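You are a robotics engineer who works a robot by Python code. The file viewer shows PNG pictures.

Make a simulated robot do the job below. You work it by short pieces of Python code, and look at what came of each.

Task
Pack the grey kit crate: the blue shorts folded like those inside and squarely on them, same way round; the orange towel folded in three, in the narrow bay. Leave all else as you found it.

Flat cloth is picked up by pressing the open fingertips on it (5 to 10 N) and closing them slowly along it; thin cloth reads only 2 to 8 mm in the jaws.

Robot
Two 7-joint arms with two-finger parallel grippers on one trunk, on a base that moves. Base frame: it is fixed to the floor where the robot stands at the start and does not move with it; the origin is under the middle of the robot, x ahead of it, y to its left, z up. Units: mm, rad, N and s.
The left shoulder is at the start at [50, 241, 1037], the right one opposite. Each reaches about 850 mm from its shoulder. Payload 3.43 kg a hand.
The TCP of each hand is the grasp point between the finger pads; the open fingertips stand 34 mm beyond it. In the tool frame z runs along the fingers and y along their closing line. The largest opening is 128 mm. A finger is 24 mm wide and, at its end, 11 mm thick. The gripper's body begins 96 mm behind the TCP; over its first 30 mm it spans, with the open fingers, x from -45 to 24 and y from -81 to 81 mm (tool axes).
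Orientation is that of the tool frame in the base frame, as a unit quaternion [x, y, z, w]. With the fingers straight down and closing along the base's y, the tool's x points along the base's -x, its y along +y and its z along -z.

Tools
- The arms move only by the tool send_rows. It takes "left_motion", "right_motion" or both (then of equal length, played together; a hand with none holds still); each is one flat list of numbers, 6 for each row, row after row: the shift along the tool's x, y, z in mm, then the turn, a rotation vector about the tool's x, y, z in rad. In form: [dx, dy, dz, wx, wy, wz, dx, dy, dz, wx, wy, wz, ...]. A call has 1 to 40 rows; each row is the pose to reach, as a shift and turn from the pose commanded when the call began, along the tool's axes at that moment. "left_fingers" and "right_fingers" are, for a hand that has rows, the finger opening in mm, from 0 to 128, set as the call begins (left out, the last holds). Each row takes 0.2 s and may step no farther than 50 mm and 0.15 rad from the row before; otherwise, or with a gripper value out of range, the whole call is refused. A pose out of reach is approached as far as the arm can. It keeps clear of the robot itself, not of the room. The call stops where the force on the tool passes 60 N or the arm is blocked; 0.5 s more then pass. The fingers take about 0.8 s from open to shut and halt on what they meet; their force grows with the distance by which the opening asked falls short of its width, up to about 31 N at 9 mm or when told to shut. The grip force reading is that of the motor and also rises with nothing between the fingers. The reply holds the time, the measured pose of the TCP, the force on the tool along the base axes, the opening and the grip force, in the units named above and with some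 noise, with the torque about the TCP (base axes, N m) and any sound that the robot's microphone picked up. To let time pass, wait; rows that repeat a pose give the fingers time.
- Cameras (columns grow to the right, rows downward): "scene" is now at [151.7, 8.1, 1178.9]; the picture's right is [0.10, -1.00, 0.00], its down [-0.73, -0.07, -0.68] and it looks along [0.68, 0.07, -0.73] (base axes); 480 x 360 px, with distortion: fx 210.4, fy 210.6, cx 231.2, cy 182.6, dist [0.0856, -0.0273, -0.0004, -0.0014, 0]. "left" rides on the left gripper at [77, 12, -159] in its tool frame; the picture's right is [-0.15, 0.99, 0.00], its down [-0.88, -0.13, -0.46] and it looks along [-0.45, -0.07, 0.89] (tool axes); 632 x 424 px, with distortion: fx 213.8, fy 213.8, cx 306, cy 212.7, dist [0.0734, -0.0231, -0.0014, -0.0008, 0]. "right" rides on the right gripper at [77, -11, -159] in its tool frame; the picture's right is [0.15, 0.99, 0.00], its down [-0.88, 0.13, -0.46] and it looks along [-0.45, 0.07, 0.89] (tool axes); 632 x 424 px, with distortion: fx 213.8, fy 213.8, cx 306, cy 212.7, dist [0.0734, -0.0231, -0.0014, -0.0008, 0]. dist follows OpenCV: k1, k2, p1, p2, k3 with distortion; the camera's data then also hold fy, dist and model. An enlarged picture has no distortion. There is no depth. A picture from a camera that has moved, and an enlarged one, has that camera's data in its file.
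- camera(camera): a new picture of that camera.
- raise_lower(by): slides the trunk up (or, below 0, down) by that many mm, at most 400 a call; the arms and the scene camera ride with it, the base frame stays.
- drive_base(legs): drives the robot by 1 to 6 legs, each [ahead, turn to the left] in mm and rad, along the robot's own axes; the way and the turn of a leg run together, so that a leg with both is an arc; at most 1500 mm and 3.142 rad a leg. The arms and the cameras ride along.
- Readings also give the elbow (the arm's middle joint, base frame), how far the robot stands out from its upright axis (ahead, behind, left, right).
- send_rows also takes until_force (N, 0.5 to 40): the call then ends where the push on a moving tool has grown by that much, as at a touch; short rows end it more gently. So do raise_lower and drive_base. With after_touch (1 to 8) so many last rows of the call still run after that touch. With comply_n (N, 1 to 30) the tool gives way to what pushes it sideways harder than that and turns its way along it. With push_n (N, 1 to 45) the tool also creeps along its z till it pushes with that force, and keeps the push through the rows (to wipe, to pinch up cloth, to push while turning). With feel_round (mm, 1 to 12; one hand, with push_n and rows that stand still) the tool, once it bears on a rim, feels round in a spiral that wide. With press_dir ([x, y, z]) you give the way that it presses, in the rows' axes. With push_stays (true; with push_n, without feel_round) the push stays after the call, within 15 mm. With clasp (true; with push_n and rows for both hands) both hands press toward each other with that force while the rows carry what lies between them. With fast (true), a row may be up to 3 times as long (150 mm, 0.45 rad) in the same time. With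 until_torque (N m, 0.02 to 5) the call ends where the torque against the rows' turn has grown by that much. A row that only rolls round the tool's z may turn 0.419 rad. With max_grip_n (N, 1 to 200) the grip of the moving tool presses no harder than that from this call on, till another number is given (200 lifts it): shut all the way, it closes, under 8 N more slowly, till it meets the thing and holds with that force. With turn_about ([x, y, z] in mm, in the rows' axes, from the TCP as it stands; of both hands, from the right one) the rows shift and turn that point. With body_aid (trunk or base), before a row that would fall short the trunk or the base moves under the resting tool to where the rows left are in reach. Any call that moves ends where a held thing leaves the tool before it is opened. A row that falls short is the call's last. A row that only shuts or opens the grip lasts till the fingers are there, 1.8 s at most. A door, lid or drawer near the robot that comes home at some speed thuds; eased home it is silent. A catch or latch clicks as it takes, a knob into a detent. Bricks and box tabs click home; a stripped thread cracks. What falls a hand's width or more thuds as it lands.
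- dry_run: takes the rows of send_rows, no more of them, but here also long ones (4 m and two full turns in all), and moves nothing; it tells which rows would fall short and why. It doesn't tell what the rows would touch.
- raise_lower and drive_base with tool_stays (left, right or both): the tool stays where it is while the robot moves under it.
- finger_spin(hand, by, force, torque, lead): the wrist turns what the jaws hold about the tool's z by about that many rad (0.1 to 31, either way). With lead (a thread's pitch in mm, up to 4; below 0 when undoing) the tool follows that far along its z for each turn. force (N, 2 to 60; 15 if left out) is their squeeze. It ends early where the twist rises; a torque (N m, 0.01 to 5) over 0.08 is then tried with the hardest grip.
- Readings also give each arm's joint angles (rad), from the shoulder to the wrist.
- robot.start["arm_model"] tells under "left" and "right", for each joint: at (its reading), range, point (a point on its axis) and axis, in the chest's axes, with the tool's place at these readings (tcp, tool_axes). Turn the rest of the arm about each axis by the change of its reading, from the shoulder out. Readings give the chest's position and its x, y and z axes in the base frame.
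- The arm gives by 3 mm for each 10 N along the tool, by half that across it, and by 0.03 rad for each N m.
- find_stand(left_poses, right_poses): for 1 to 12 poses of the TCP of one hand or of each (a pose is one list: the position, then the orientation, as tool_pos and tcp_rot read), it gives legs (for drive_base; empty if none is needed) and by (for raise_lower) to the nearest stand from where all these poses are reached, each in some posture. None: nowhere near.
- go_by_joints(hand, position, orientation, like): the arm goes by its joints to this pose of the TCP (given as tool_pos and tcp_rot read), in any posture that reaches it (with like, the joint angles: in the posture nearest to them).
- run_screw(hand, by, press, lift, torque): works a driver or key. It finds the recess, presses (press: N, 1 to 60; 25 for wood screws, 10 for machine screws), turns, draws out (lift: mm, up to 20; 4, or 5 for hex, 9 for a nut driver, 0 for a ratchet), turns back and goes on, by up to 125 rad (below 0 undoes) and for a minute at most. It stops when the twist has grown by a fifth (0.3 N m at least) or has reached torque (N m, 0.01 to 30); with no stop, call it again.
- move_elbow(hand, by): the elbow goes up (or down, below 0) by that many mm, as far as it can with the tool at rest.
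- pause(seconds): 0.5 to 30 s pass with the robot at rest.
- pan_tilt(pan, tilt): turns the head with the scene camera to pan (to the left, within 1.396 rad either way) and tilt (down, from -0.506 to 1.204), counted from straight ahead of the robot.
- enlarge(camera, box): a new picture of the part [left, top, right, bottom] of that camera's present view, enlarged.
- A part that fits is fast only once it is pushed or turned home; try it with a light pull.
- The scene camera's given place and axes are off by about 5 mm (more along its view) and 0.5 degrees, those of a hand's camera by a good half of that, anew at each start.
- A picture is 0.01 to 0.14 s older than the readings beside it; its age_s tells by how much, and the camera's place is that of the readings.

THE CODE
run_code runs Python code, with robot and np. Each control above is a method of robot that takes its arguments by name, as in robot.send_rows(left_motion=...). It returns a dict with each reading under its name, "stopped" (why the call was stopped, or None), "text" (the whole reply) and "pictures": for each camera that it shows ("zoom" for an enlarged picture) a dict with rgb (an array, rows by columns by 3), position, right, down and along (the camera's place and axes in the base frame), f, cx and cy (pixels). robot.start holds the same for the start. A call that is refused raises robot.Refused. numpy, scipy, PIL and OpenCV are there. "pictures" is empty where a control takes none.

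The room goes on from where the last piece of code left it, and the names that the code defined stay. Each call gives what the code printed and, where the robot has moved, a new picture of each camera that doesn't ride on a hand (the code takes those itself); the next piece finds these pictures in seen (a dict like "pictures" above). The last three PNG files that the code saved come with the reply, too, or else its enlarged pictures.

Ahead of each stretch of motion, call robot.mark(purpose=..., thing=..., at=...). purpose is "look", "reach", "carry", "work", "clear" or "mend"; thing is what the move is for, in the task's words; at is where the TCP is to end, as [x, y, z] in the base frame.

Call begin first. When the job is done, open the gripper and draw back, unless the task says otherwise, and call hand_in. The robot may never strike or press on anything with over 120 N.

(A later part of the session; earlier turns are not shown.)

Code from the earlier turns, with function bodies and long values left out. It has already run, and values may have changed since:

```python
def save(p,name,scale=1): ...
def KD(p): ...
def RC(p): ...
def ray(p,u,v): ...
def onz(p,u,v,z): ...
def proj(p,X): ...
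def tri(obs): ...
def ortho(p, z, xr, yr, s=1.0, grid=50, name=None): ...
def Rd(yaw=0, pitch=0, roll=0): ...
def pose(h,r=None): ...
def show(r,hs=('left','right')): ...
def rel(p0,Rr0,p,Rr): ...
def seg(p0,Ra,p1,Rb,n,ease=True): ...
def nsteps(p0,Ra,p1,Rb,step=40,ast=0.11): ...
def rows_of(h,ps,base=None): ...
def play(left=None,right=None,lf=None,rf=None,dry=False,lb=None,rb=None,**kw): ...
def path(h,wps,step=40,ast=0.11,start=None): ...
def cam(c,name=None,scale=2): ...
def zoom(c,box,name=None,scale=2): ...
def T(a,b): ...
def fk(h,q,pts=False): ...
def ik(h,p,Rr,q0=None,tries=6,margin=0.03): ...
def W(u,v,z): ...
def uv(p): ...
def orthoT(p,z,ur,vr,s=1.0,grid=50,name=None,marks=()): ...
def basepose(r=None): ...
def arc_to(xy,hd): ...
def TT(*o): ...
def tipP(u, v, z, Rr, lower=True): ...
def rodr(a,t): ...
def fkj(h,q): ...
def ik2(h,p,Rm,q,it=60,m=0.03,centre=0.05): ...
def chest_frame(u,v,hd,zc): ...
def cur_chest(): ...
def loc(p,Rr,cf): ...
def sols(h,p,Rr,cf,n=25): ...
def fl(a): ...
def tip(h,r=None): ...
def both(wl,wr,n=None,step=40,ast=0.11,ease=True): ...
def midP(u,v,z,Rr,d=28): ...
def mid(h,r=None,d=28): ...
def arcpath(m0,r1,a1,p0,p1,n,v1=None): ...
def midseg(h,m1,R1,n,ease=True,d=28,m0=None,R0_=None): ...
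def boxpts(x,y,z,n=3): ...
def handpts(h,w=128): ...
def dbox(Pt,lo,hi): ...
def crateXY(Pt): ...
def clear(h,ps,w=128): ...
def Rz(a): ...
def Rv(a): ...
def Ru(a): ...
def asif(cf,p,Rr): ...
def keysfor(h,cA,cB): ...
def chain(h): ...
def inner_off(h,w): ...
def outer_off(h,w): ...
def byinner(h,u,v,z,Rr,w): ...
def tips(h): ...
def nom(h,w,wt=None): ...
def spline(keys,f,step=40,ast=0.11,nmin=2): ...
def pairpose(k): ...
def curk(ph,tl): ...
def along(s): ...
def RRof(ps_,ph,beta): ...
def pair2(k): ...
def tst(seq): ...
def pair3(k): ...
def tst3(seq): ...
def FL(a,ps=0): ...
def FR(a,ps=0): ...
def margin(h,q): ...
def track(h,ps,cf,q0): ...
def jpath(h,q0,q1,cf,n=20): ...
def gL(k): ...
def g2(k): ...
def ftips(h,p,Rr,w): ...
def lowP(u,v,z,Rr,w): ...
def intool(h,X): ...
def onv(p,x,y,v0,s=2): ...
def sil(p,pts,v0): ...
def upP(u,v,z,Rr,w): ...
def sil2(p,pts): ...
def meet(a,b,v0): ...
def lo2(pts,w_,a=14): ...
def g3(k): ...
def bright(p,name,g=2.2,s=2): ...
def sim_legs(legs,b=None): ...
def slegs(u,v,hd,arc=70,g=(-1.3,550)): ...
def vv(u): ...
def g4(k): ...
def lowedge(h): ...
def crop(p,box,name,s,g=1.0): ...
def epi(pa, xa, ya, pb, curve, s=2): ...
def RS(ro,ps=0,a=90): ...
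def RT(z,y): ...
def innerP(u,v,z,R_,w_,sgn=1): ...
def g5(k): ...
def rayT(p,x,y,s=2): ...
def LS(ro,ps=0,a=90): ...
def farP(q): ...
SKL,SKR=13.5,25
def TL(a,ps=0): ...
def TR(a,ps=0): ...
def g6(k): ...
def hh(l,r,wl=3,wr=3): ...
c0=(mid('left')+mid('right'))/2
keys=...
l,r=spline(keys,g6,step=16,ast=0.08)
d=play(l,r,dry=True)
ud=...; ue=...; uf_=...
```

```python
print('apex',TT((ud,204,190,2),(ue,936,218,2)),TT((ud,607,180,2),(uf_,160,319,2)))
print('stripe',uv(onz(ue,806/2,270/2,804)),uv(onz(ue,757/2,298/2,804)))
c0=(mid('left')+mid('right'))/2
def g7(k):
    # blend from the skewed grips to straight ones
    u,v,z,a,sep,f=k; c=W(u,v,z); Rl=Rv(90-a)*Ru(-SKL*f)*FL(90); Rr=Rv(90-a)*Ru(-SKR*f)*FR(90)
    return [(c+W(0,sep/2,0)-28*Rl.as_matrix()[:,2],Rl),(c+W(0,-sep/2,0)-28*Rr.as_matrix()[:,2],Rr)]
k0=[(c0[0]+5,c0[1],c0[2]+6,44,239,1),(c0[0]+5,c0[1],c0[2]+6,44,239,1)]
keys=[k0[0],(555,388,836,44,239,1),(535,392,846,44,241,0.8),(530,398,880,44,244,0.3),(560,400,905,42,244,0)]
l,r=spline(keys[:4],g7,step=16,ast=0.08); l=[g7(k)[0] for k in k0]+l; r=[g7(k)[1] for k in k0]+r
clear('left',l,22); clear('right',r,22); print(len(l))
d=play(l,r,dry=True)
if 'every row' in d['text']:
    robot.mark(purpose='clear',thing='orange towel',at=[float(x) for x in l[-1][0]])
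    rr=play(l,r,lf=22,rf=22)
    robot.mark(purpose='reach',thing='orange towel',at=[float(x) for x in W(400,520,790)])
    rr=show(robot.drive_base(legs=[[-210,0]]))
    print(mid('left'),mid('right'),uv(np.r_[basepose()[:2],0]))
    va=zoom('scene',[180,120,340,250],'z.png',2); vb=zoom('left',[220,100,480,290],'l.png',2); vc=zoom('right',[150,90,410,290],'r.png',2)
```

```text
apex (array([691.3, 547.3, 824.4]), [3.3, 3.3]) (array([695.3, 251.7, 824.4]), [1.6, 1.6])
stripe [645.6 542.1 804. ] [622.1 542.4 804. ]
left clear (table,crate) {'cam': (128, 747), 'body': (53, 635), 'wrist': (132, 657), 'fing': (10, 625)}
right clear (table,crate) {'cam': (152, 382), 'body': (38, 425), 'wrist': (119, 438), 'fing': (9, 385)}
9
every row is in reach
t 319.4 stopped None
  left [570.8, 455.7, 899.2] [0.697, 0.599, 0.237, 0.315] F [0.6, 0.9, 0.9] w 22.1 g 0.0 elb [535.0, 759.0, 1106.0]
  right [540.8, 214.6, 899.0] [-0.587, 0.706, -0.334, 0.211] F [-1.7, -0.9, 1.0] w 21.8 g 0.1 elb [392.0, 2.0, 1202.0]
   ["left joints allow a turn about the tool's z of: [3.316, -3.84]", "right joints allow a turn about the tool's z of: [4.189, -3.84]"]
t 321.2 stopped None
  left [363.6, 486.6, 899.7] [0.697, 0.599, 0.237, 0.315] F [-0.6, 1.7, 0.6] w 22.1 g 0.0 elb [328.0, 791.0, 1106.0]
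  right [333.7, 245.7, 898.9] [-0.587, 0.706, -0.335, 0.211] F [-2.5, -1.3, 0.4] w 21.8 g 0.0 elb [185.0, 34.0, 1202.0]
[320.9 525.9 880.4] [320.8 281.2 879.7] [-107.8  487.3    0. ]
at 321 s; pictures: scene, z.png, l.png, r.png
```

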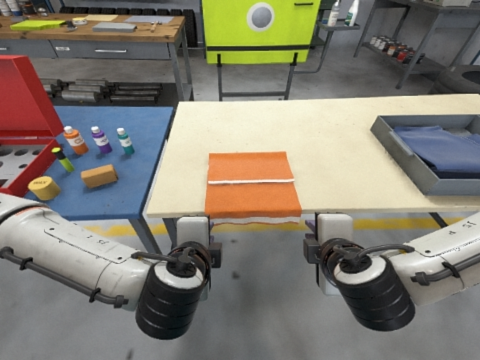

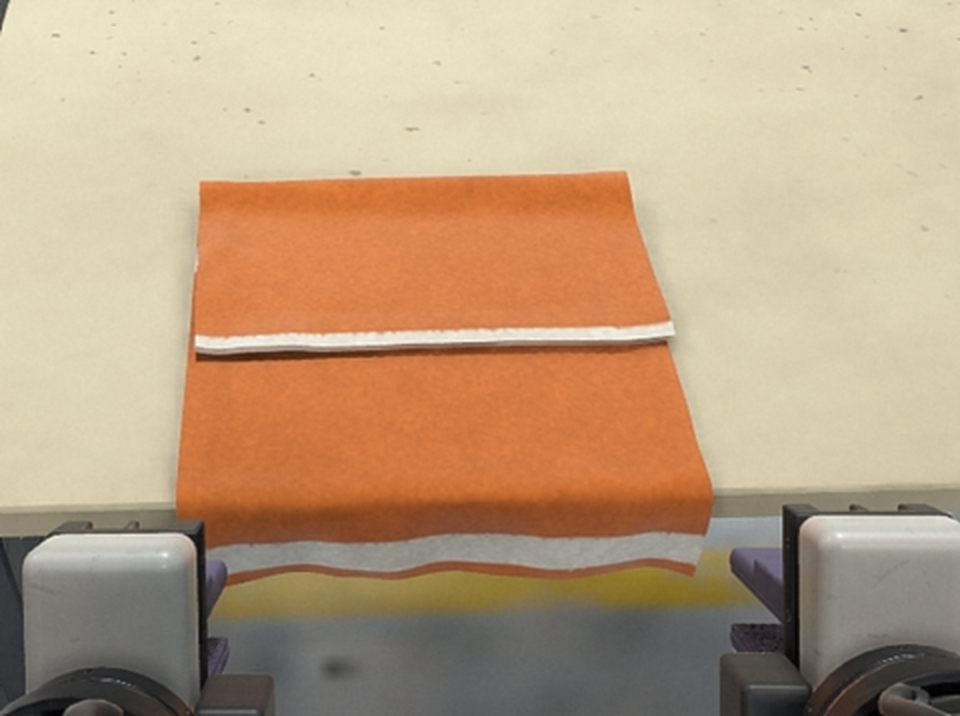

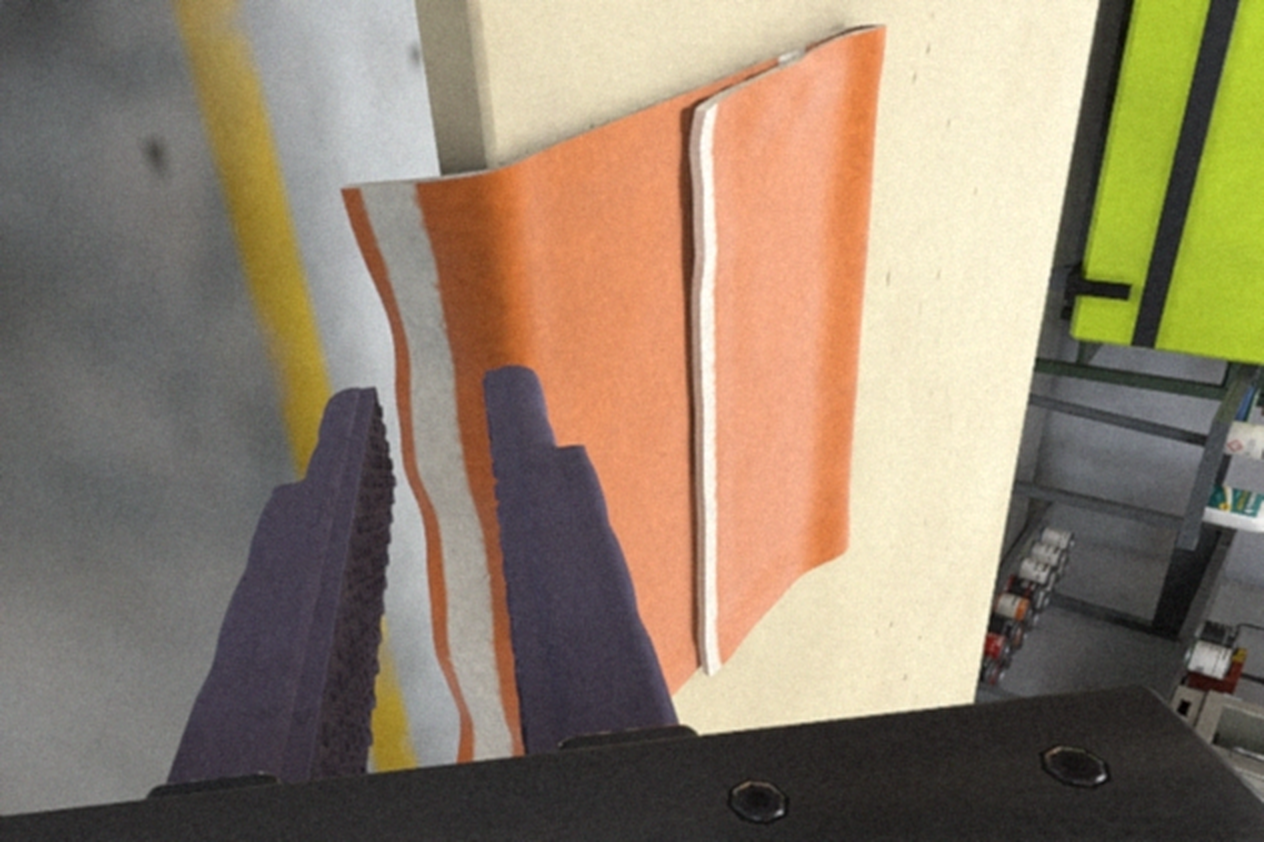

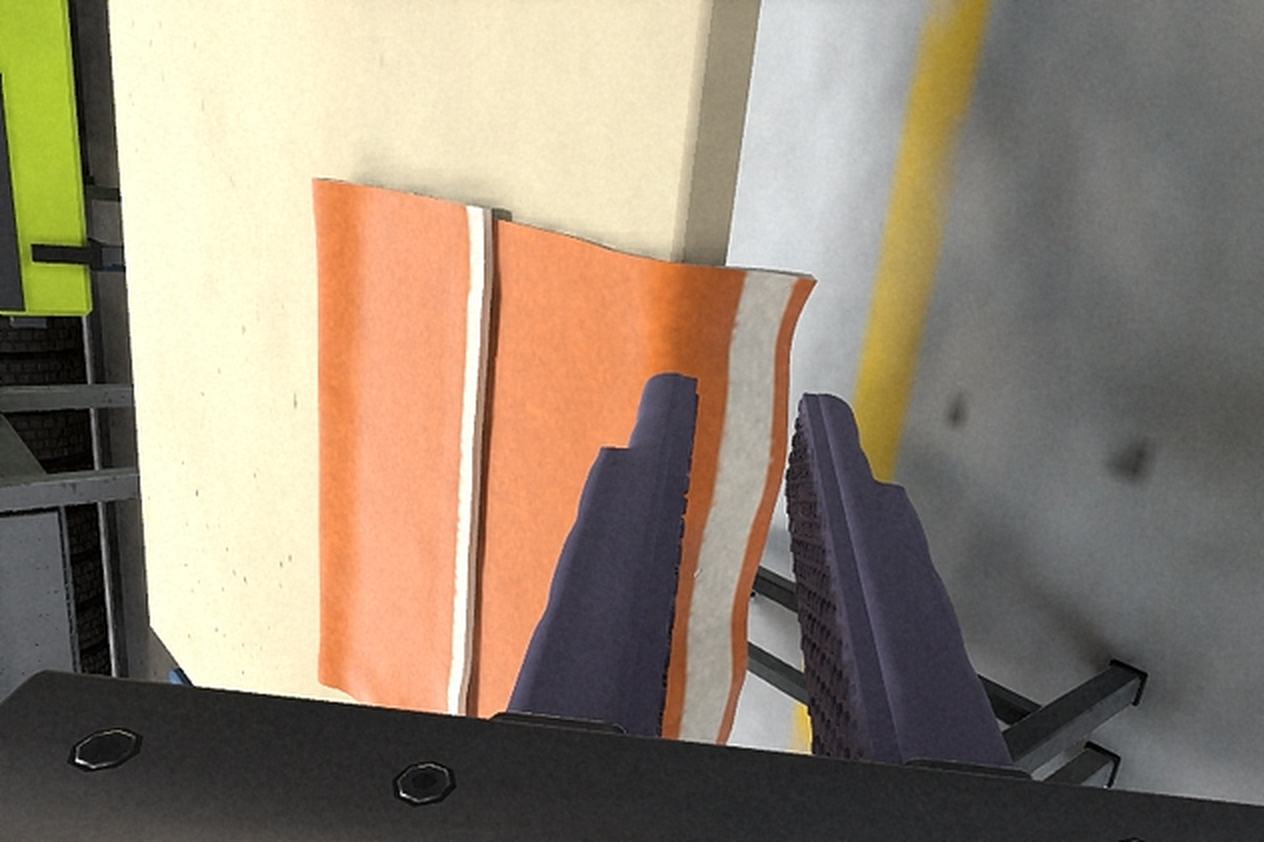

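```python
print('hemA',TT((va,196,350,2),(vb,700,103,2)),TT((va,674,333,2),(vc,488,208,2),(vb,708,673,2)))
print('apexA',TT((va,201,182,2),(vb,884,26,2),(vc,320,683,2)),TT((va,626,172,2),(vc,313,179,2),(vb,848,550,2)))
print('BR',TT((va,694,576,2),(vc,816,281,2)))
hb=[(225,586),(260,577),(300,570),(345,574),(390,580),(430,573),(470,568),(520,574),(570,578),(620,570),(655,565),(694,576)]
for x,y in ((798,325),(790,360),(788,400),(780,480),(755,580)): print('R',epi(vc,x,y,va,hb))
for x,y in ((372,275),(390,320),(396,370),(400,420),(415,500)): print('L',epi(vb,x,y,va,hb))
o,d=rayT(vb,342,189); print('BL',[(o+d*(v0-o[1])/d[1]).round() for v0 in (540,543,546)])
```

```text
hemA (array([537.7, 544.4, 815.9]), [2.3, 2.3]) (array([550.1, 249.4, 809.5]), [2.2, 1.7, 0.8])
apexA (array([691.4, 546.9, 822.3]), [4.6, 4.6, 0.9]) (array([691.6, 252.2, 825.2]), [3.4, 1.5, 2.9])
BR (array([414.2, 256.2, 749.2]), [0.1, 0.1])
R (array([429.8, 275.6, 737. ]), 0.0, (651, 566))
R (array([421. , 287.7, 748.8]), 0.0, (638, 568))
R (array([418.8, 303.3, 748.6]), 0.1, (612, 571))
R (array([415.5, 335.6, 749.2]), 0.0, (558, 577))
R (array([430.5, 388.8, 736.8]), 0.0, (462, 569))
L (array([425.2, 505.7, 742.4]), 0.0, (265, 576))
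L (array([419.7, 491.9, 754.3]), 0.0, (288, 572))
L (array([421.9, 469.8, 749.9]), 0.0, (326, 572))
L (array([417.8, 450.4, 751.5]), 0.0, (360, 576))
L (array([420. , 411.4, 749. ]), 0.0, (427, 574))
BL [array([417., 540., 745.]), array([408., 543., 756.]), array([399., 546., 766.])]
at 321 s; pictures: none, as the robot has not moved
```

```python
VL,VR=512,284; wq=95
def g8(k):
    u,z,a,w_,f,vl,vr=k; Rl=Rv(90-a)*Ru(-SKL*f)*FL(90); Rr=Rv(90-a)*Ru(-SKR*f)*FR(90)
    return [lowP(u,vl,z,Rl,w_),lowP(u,vr,z,Rr,w_)]
tl=ftips('left',*pose('left'),wq)[0]; tr=ftips('right',*pose('right'),wq)[0]; print(tl,tr)
keys=[((tl[0]+tr[0])/2,(tl[2]+tr[2])/2,44,wq,0.3,tl[1],tr[1]),(335,775,22,wq,0.1,516,282),(375,735,2,wq,0,VL,VR),(405,729,-6,wq,0,VL,VR)]
l,r=spline(keys,g8,step=28,ast=0.1); print(len(l))
clear('left',l,wq); clear('right',r,wq)
d=play(l,r,dry=True)
if 'every row' in d['text']:
    robot.mark(purpose='reach',thing='orange towel',at=[float(x) for x in l[-1][0]])
    rr=play(l,r,lf=wq,rf=wq)
    vd=zoom('scene',[180,160,340,280],'z.png',2); ve=zoom('left',[200,100,440,280],'l.png',2); vf_=zoom('right',[190,80,430,280],'r.png',2)
```

```text
[292.4 525.5 841.9] [292.1 280.4 841.3]
11
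left clear (table,crate) {'cam': (220, 763), 'body': (166, 650), 'wrist': (235, 677), 'fing': (48, 651)}
right clear (table,crate) {'cam': (220, 427), 'body': (166, 461), 'wrist': (235, 481), 'fing': (48, 427)}
every row is in reach
t 324.6 stopped None
  left [427.2, 462.5, 772.3] [0.501, 0.446, 0.49, 0.556] F [-3.0, 2.3, 1.2] w 95.1 g 0.1 elb [232.0, 713.0, 948.0]
  right [398.3, 236.8, 772.5] [0.443, -0.502, 0.556, -0.492] F [-4.1, -2.7, -0.6] w 94.9 g 0.0 elb [118.0, 79.0, 980.0]
   ["left joints allow a turn about the tool's z of: [3.84, -2.443]", "right joints allow a turn about the tool's z of: [2.269, -4.014]"]
at 325 s; pictures: scene, z.png, l.png, r.png
```

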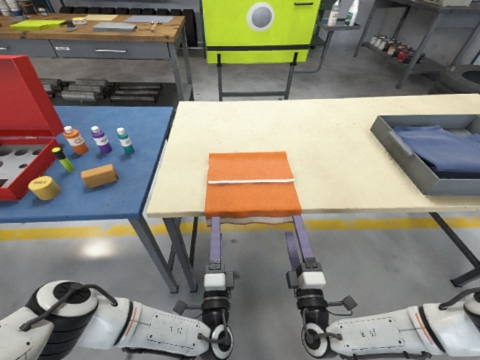

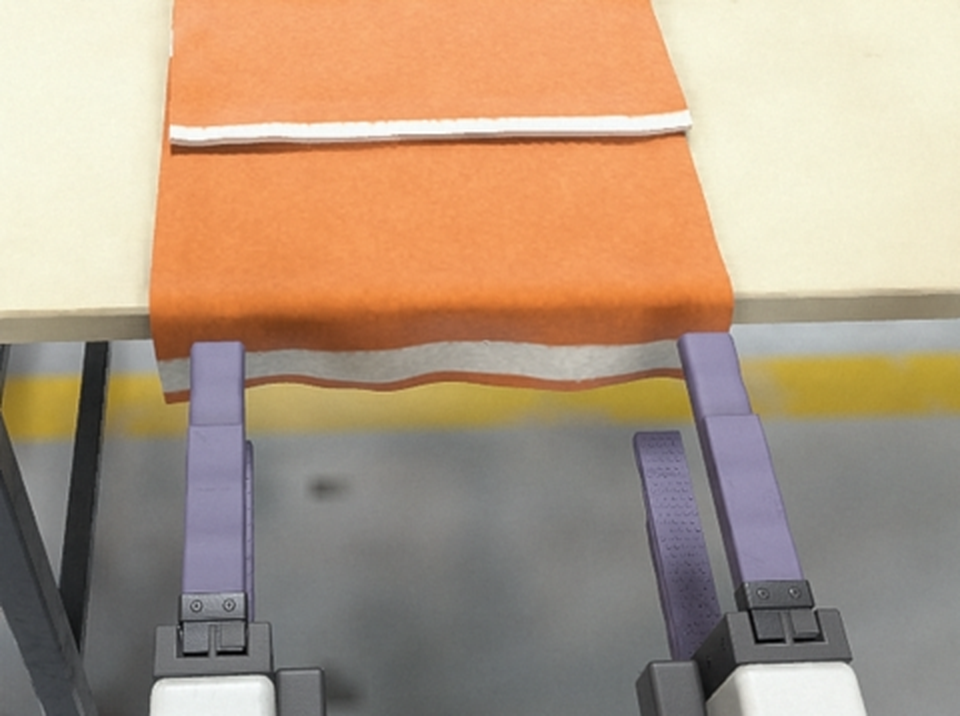

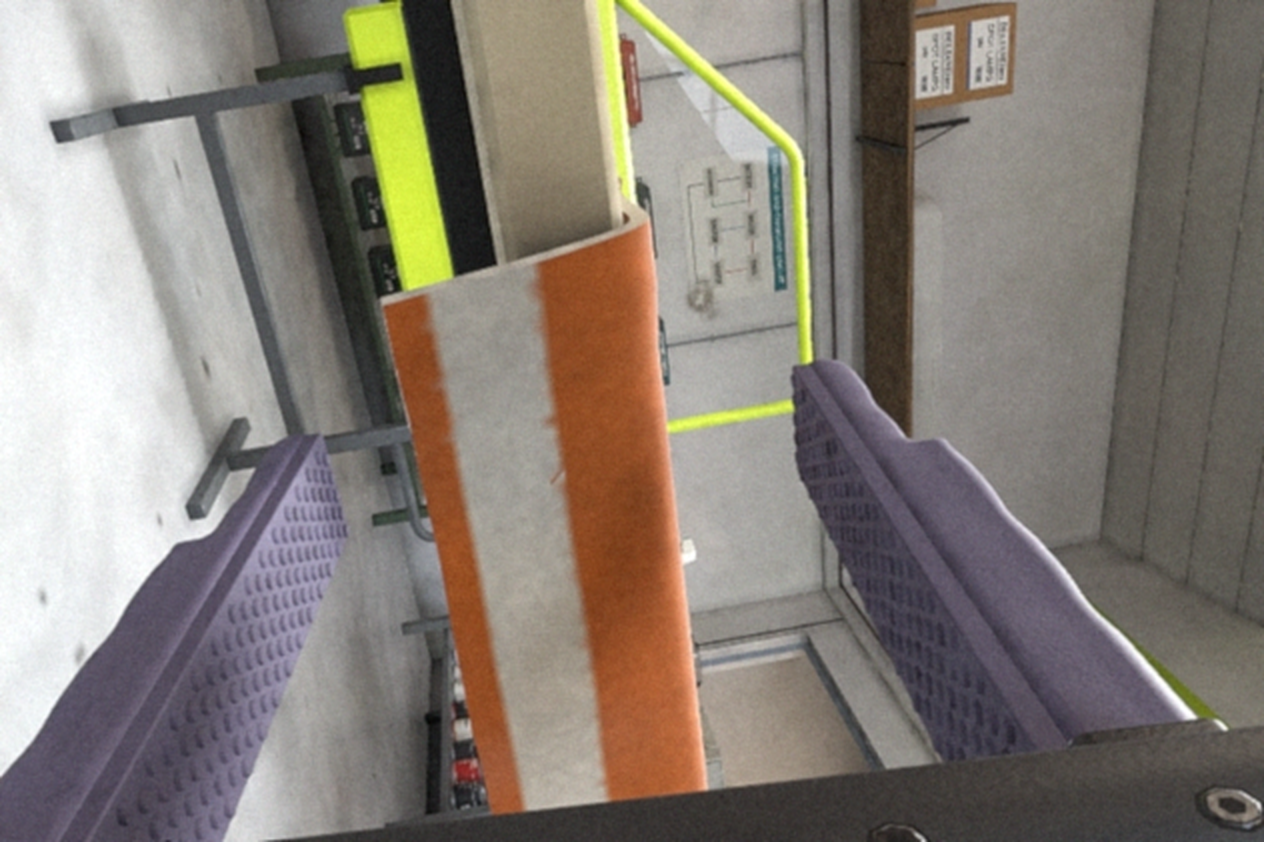

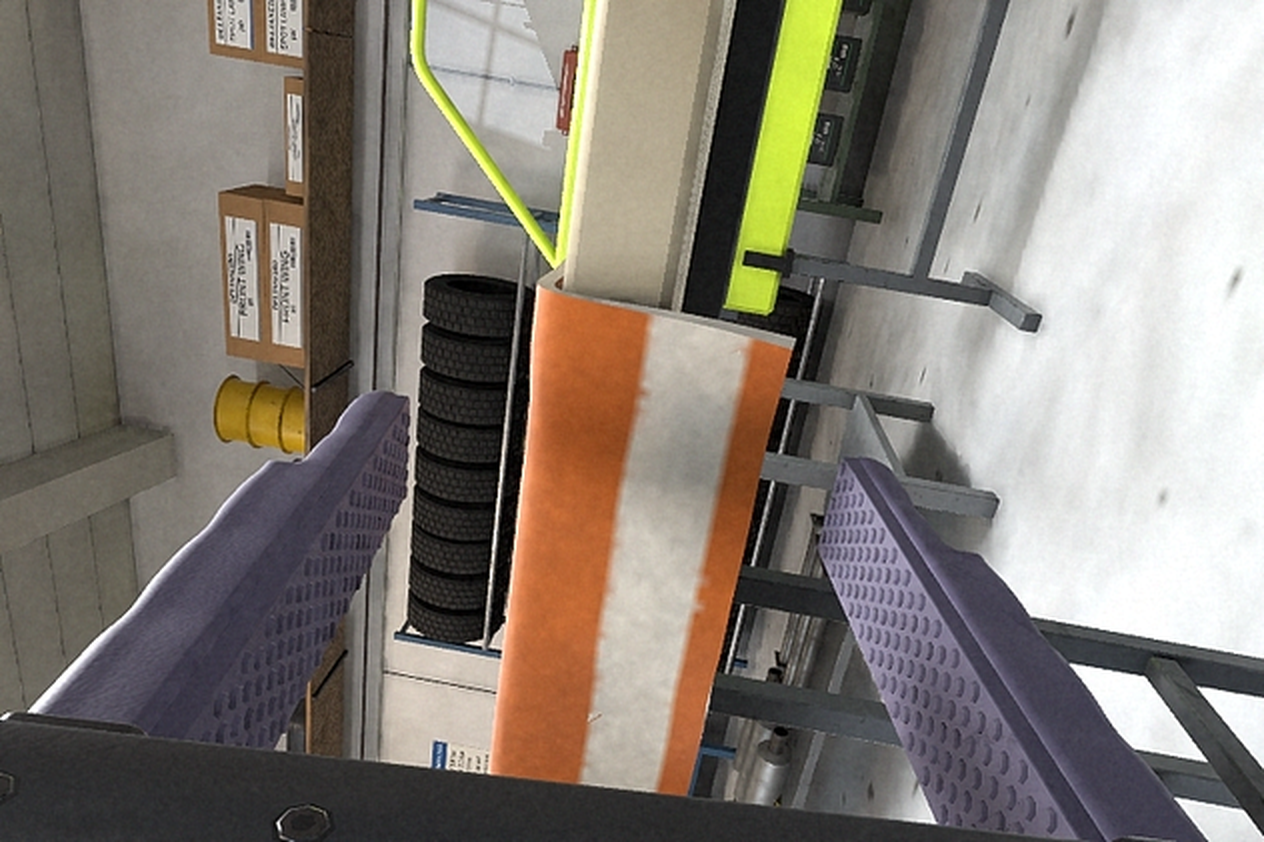

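```python
print('BL',TT((ve,383,300,2),(vb,342,189,2)),TT((ve,383,300,2),(vd,166,403,2)))
print('BR',TT((vf_,794,343,2),(vc,816,281,2)))
hbl=[(342,189),(360,245),(372,275),(390,320),(396,370),(400,420)]
for x,y in ((403,400),(418,470),(432,540)): print('L',epi(ve,x,y,vb,hbl))
hbr=[(816,281),(798,325),(790,360),(788,400),(780,480)]
for x,y in ((775,420),(760,480),(745,550)): print('R',epi(vf_,x,y,vc,hbr))
hb2=[(166,403),(190,400),(245,387),(270,383)]
print(epi(vd,190,400,ve,[(383,300),(403,400),(418,470),(432,540)]),epi(vd,245,387,ve,[(383,300),(403,400),(418,470),(432,540),(450,620)]))
print(epi(vd,686,379,vf_,[(794,343),(775,420),(760,480),(745,550)]))
print(uv(np.array(ve['position'])))
```

```text
BL (array([418.3, 540.2, 743.3]), [0.7, 0.7]) (array([413.5, 545.1, 744.7]), [3.1, 3.1])
BR (array([421.3, 255.2, 741.3]), [1.7, 1.7])
L (array([422.5, 517.7, 742.2]), 0.1, (360, 246))
L (array([427.5, 498.9, 741.4]), 0.1, (378, 290))
L (array([431. , 478.5, 740.5]), 0.0, (392, 337))
R (array([425.8, 273.5, 741.1]), 0.1, (800, 321))
R (array([427.4, 290.6, 741.1]), 0.1, (790, 363))
R (array([424.8, 309.4, 741. ]), 0.0, (787, 410))
(array([417.3, 535.7, 743.2]), 0.2, (388, 325)) (array([425.5, 506.2, 741.8]), 0.1, (412, 444))
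(array([424.7, 266.2, 741.1]), 0.1, (782, 391))
[207.5 588.6 767.5]
at 325 s; pictures: none, as the robot has not moved
```

```python
def lo3(pts,w_,a=-10): return [lowP(u,VL,z,FL(a),w_) for u,z in pts],[lowP(u+1.5,VR,z,FR(a),w_) for u,z in pts]
l,r=lo3([(422,731),(442,734),(454,738),(453,745),(446,750),(434,754),(419,763)],wq)
clear('left',l,wq); clear('right',r,wq)
d=play(l,r,dry=True)
assert 'every row' in d['text']
rr=play(l,r)
vg=zoom('left',[200,100,440,280],'l.png',2)
rr=play(*lo3([(405,779)],62),lf=62,rf=62)
vh=zoom('left',[200,100,440,280],'l2.png',2); vi=zoom('right',[190,80,430,280],'r.png',2)
```

```text
left clear (table,crate) {'cam': (173, 747), 'body': (119, 636), 'wrist': (187, 658), 'fing': (14, 646)}
right clear (table,crate) {'cam': (171, 398), 'body': (118, 440), 'wrist': (186, 454), 'fing': (14, 419)}
every row is in reach
t 327.1 stopped None
  left [437.4, 461.8, 803.8] [0.482, 0.423, 0.506, 0.576] F [-0.5, 1.0, 1.4] w 95.1 g 0.0 elb [242.0, 719.0, 956.0]
  right [412.0, 235.7, 804.0] [0.425, -0.481, 0.574, -0.508] F [-3.0, -5.1, 0.5] w 94.9 g 0.0 elb [125.0, 74.0, 989.0]
   ["left joints allow a turn about the tool's z of: [3.84, -2.443]", "right joints allow a turn about the tool's z of: [2.269, -4.014]"]
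t 328.2 stopped None
  left [426.8, 462.7, 803.5] [0.48, 0.425, 0.509, 0.574] F [-1.2, 1.5, 2.3] w 62.2 g 0.1 elb [234.0, 723.0, 949.0]
  right [399.2, 235.5, 804.0] [0.425, -0.481, 0.575, -0.507] F [-2.6, -4.2, 0.5] w 61.9 g 0.1 elb [120.0, 71.0, 988.0]
   ["left joints allow a turn about the tool's z of: [3.84, -2.443]", "right joints allow a turn about the tool's z of: [2.269, -4.014]"]
at 328 s; pictures: scene, l.png, l2.png, r.png
```

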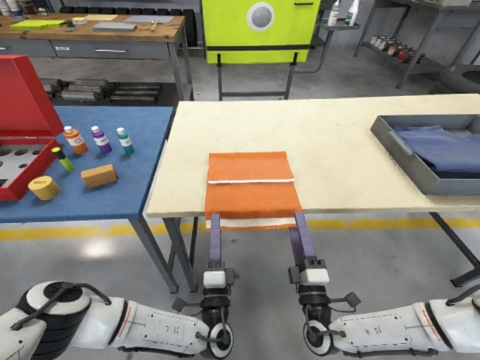

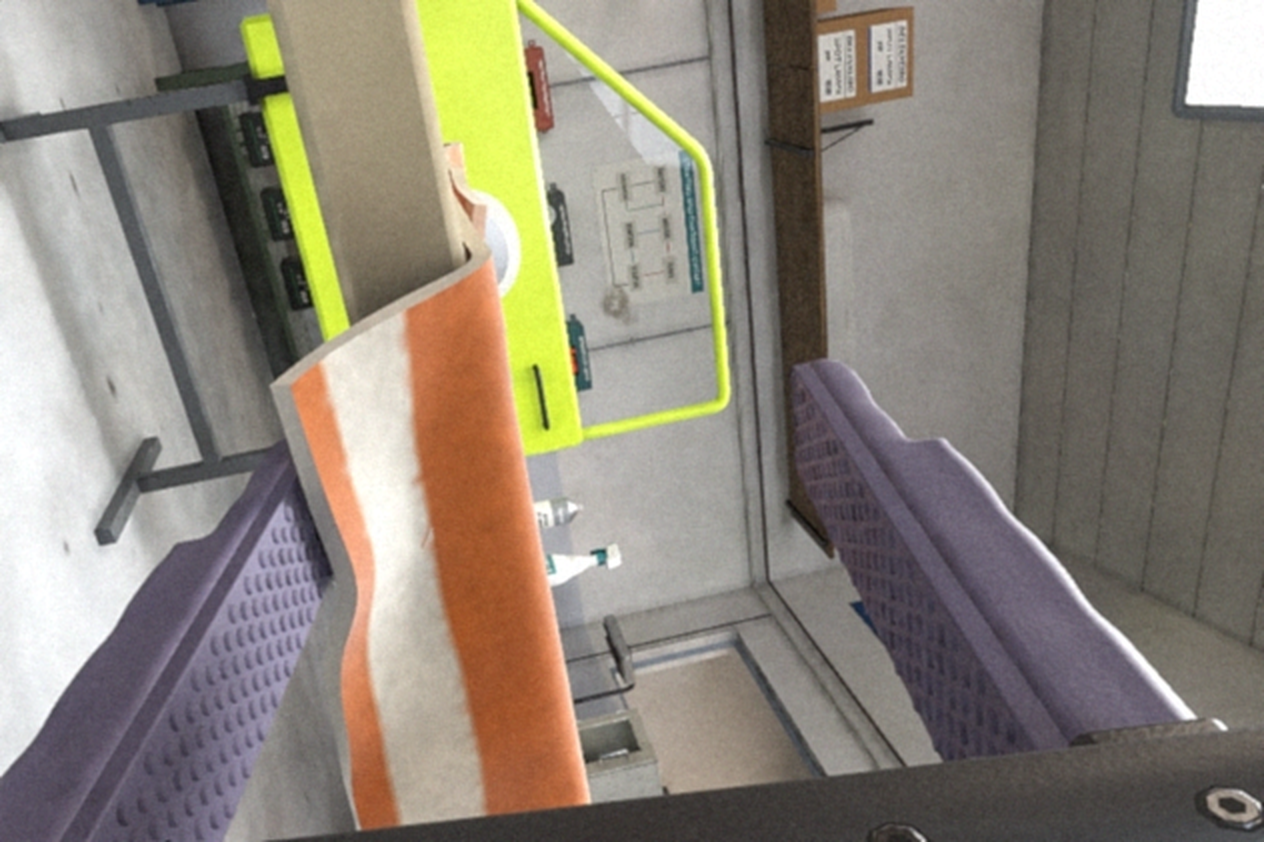

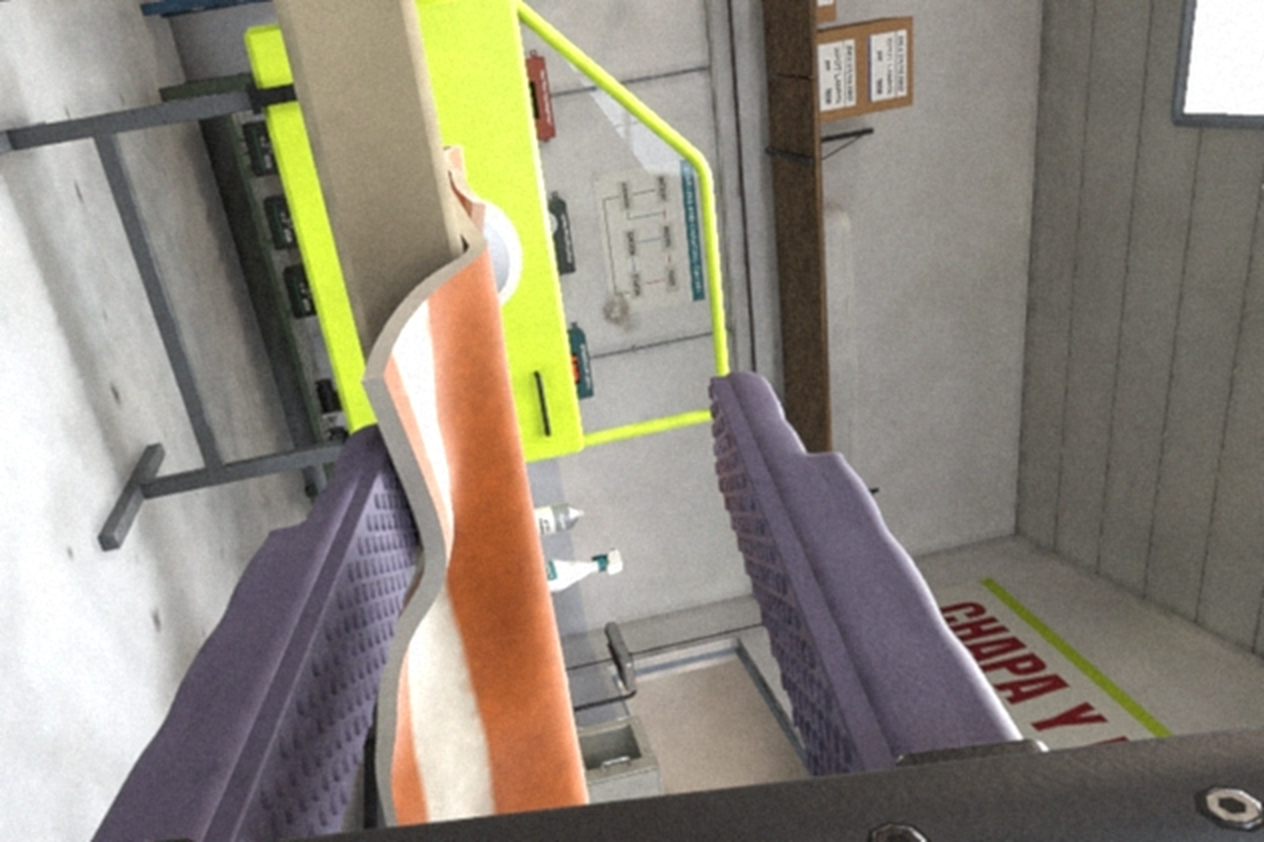

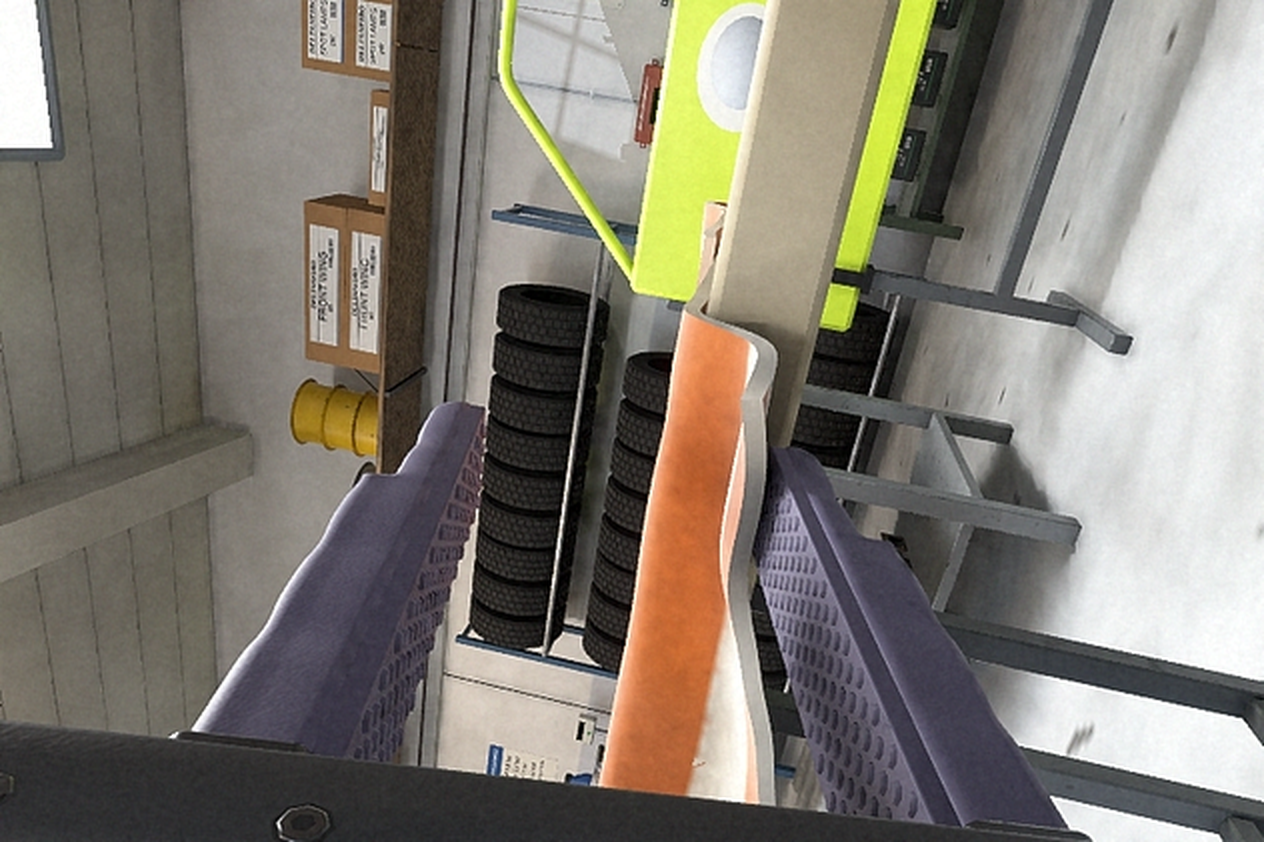

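```python
l,r=lo3([(397,804)],3)
rr=play(l*3,r*3,lf=0,rf=0)
vj=zoom('scene',[180,140,340,260],'z.png',2); vh=zoom('left',[200,100,440,280],'l.png',2); vi=zoom('right',[190,80,430,280],'r.png',2)
print(mid('left'),mid('right'))
orthoT(vj,806,(340,720),(220,580),2.5,50,'o.png')
```

```text
t 329.7 stopped None
  left [423.6, 463.0, 799.2] [0.482, 0.427, 0.507, 0.572] F [-0.8, 0.6, 2.8] w 2.9 g 30.9 elb [231.0, 723.0, 947.0]
  right [397.3, 237.2, 798.9] [0.427, -0.483, 0.573, -0.506] F [-2.0, -2.5, -0.2] w 2.9 g 30.8 elb [119.0, 73.0, 985.0]
   ["left joints allow a turn about the tool's z of: [3.84, -2.443]", "right joints allow a turn about the tool's z of: [2.269, -4.014]"]
[390.7 511.9 804. ] [392.5 284.5 803.6]
at 330 s; pictures: scene, l.png, r.png, o.png
```

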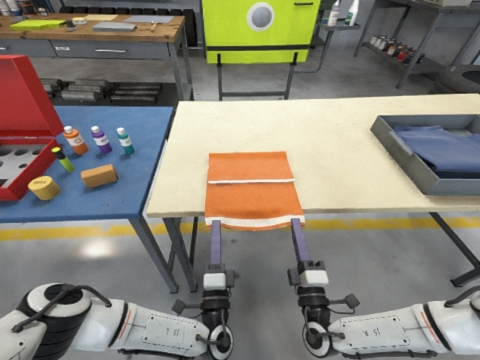

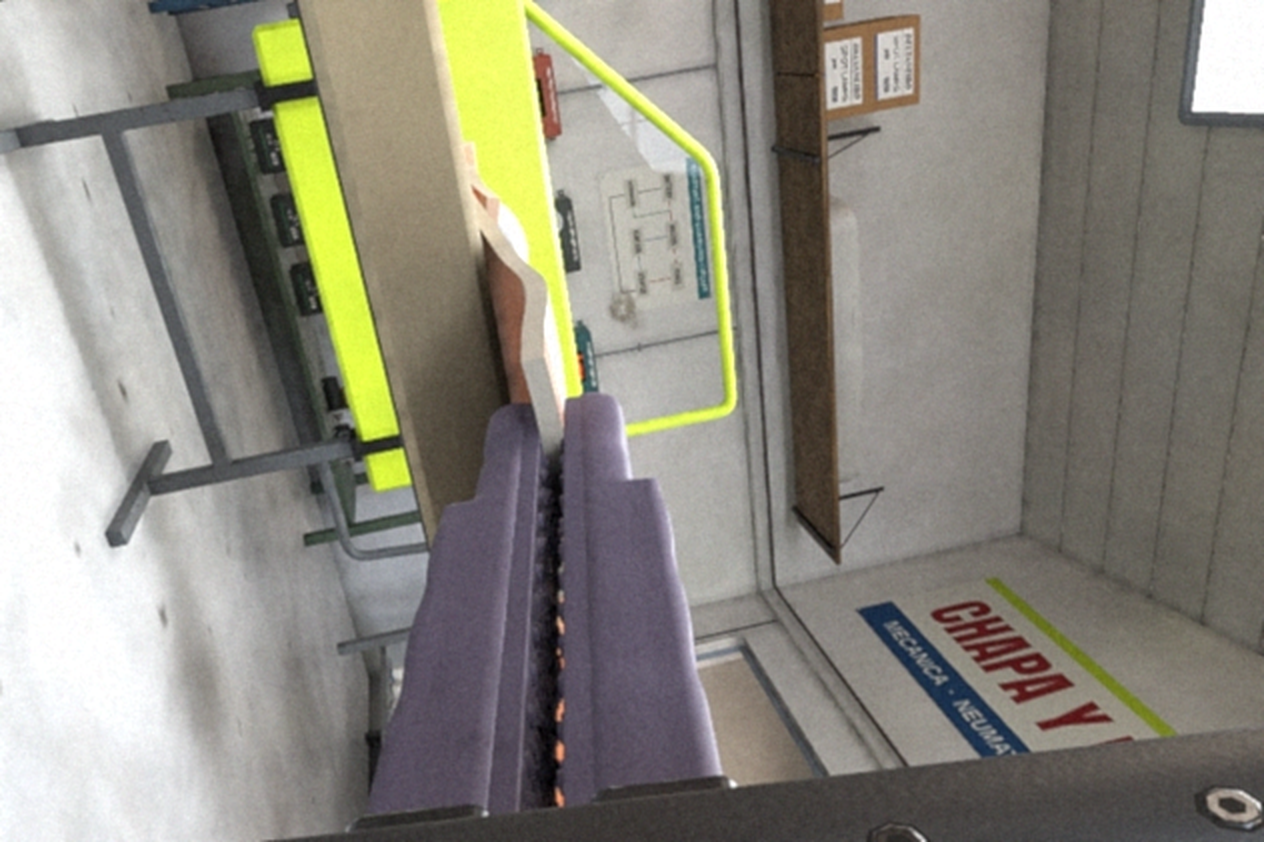

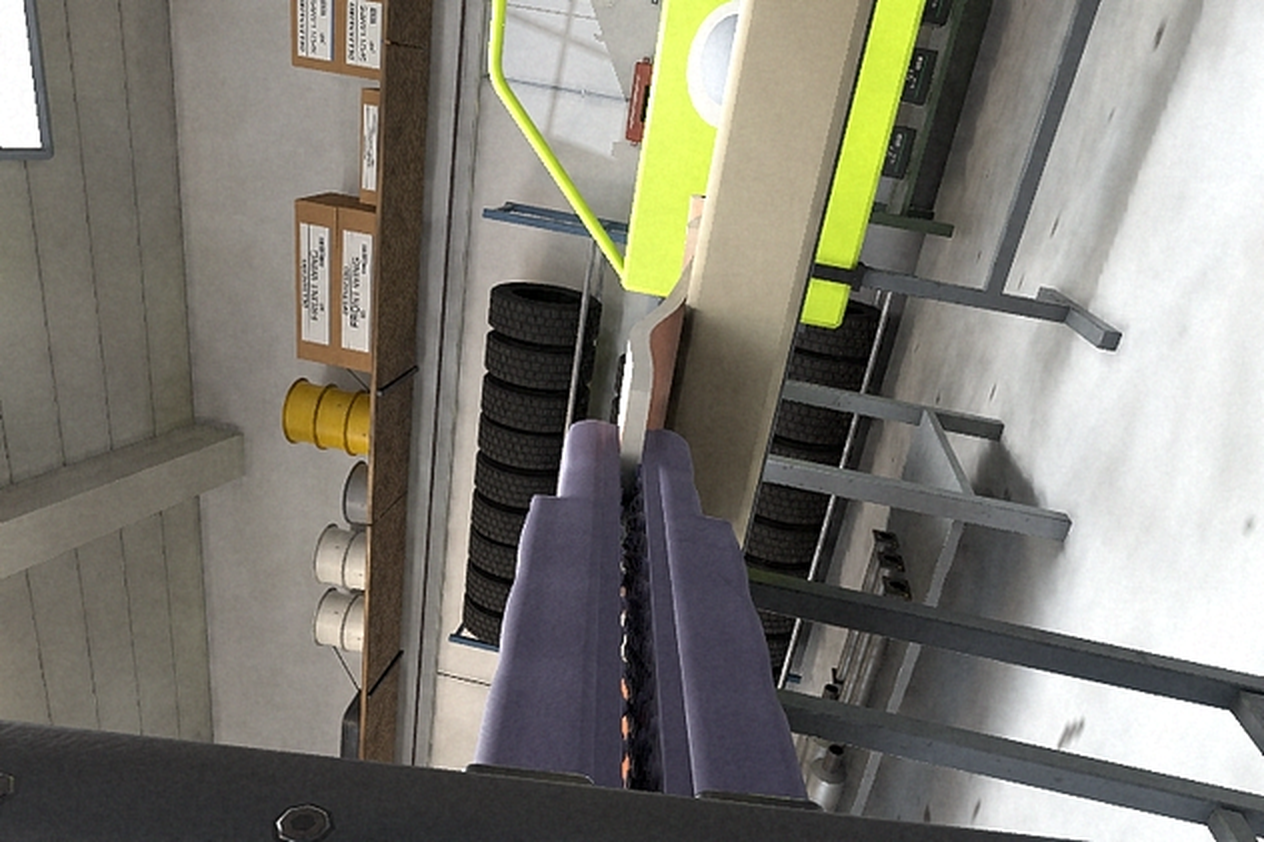

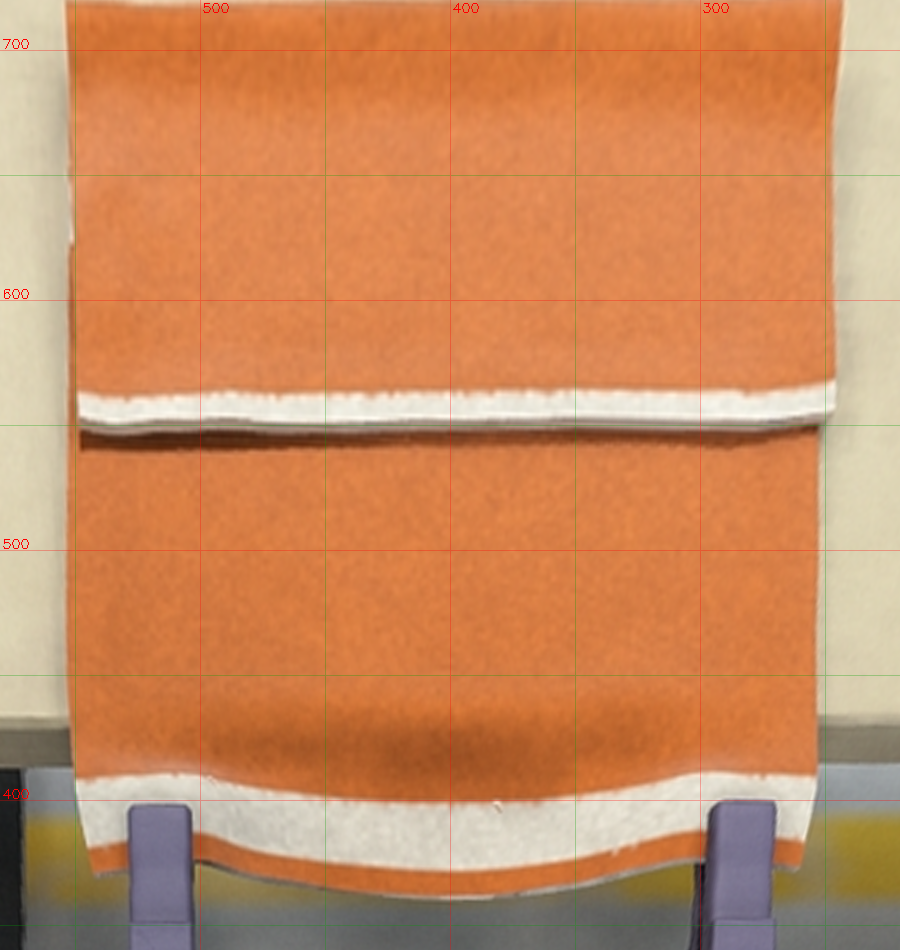

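```python
def g9(k):
    u,v,z,a,sep=k; c=W(u,v,z); Rl,Rr=FL(a),FR(a)
    return [(c+W(-0.5,sep/2,0)-28*Rl.as_matrix()[:,2],Rl),(c+W(0.5,-sep/2,0)-28*Rr.as_matrix()[:,2],Rr)]
c0=(mid('left')+mid('right'))/2
k1=[(*c0,-10,227.5),(398,398,838,10,234),(420,398,880,32,238),(460,398,916,56,239),(500,398,932,72,239),(535,398,934,82,239)]
l,r=spline(k1,g9,step=20,ast=0.1); print(len(l)); clear('left',l,3); clear('right',r,3)
d=play(l,r,dry=True)
k2=[(535,398,934,82,239),(575,398,926,92,239),(615,398,903,102,239),(648,398,870,109,239),(668,398,843,113,239)]
for ub in (170,190,215):
    cf=chest_frame(ub+3,480,-1.5,1187)
    print(ub,[ (lambda t:(round(t[0],1),round(t[1],2),t[2][0][0].round(2),t[2][-1][0].round(2)))(track(h,[g9(k)[i] for k in k2],cf,np.array([1.7,0.3,-1.4,1.6,1.3,-1.7,-0.5]))) for i,h in enumerate(('left','right'))])
```

```text
19
left clear (table,crate) {'cam': (221, 750), 'body': (164, 638), 'wrist': (233, 664), 'fing': (38, 644)}
right clear (table,crate) {'cam': (220, 395), 'body': (163, 436), 'wrist': (232, 451), 'fing': (37, 408)}
every row is in reach
170 [(np.float64(0.0), np.float64(0.29), array([ 1.53,  0.41, -1.51,  2.11,  1.43, -1.65,  0.15]), array([ 1.41,  0.02, -1.62,  0.7 ,  1.77, -1.71, -0.85])), (np.float64(0.0), np.float64(0.21), array([ 1.48,  0.95, -1.44,  2.3 ,  1.44, -1.62, -0.25]), array([ 1.43,  0.35, -1.66,  0.91,  1.75, -1.73, -1.03]))]
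190 [(np.float64(0.0), np.float64(0.32), array([ 1.54,  0.4 , -1.51,  2.17,  1.44, -1.66,  0.22]), array([ 1.41,  0.1 , -1.63,  0.89,  1.79, -1.68, -0.75])), (np.float64(0.0), np.float64(0.14), array([ 1.48,  0.97, -1.44,  2.37,  1.44, -1.62, -0.2 ]), array([ 1.43,  0.42, -1.66,  1.06,  1.76, -1.71, -0.95]))]
215 [(np.float64(0.0), np.float64(0.27), array([ 1.54,  0.38, -1.52,  2.24,  1.45, -1.66,  0.31]), array([ 1.41,  0.17, -1.64,  1.07,  1.8 , -1.65, -0.65])), (np.float64(0.0), np.float64(0.05), array([ 1.48,  0.99, -1.43,  2.46,  1.45, -1.63, -0.14]), array([ 1.43,  0.5 , -1.67,  1.23,  1.77, -1.68, -0.86]))]
at 330 s; pictures: scene
```

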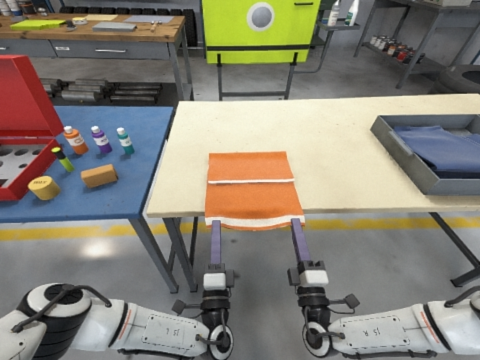

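```python
robot.mark(purpose='work',thing='orange towel',at=[float(x) for x in g9(k2[-1])[0][0]])
rr=play(l,r)
rr=show(robot.drive_base(legs=[[302,0]],tool_stays='both'))
print(mid('left'),mid('right'),uv(np.r_[basepose()[:2],0]),rr['left_joint angles'],rr['right_joint angles'])
wa=cam('scene','z.png',2); wb=zoom('left',[180,60,480,290],'l.png',2); wc=zoom('right',[150,70,450,290],'r.png',2)
```

```text
t 334.2 stopped None
  left [590.4, 446.8, 962.6] [0.75, 0.658, 0.049, 0.053] F [1.2, 2.0, 1.8] w 2.7 g 31.3 elb [333.0, 648.0, 1158.0]
  right [561.0, 210.4, 962.5] [-0.66, 0.748, -0.054, 0.048] F [0.2, -0.4, -0.7] w 2.9 g 31.0 elb [243.0, 117.0, 1200.0]
   ["left joints allow a turn about the tool's z of: [2.094, -4.014]", "right joints allow a turn about the tool's z of: [4.014, -1.92]"]
t 341.0 stopped None
  left [592.3, 447.2, 962.4] [0.75, 0.658, 0.047, 0.051] F [1.6, 0.7, 0.3] w 2.7 g 31.3 elb [622.0, 719.0, 1075.0]
  right [563.5, 210.1, 962.6] [-0.659, 0.749, -0.052, 0.047] F [-0.9, -0.9, -0.1] w 2.9 g 30.9 elb [417.0, -64.0, 1217.0]
[536.4 517.  934.7] [537.1 278.2 934.9] [188.5 473.8   0. ] [1.161, 0.321, -1.166, 2.162, 1.223, -2.021, 0.105] [1.737, 0.955, -1.714, 2.363, 1.496, -1.47, -0.183]
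at 341 s; pictures: scene, z.png, l.png, r.png
```

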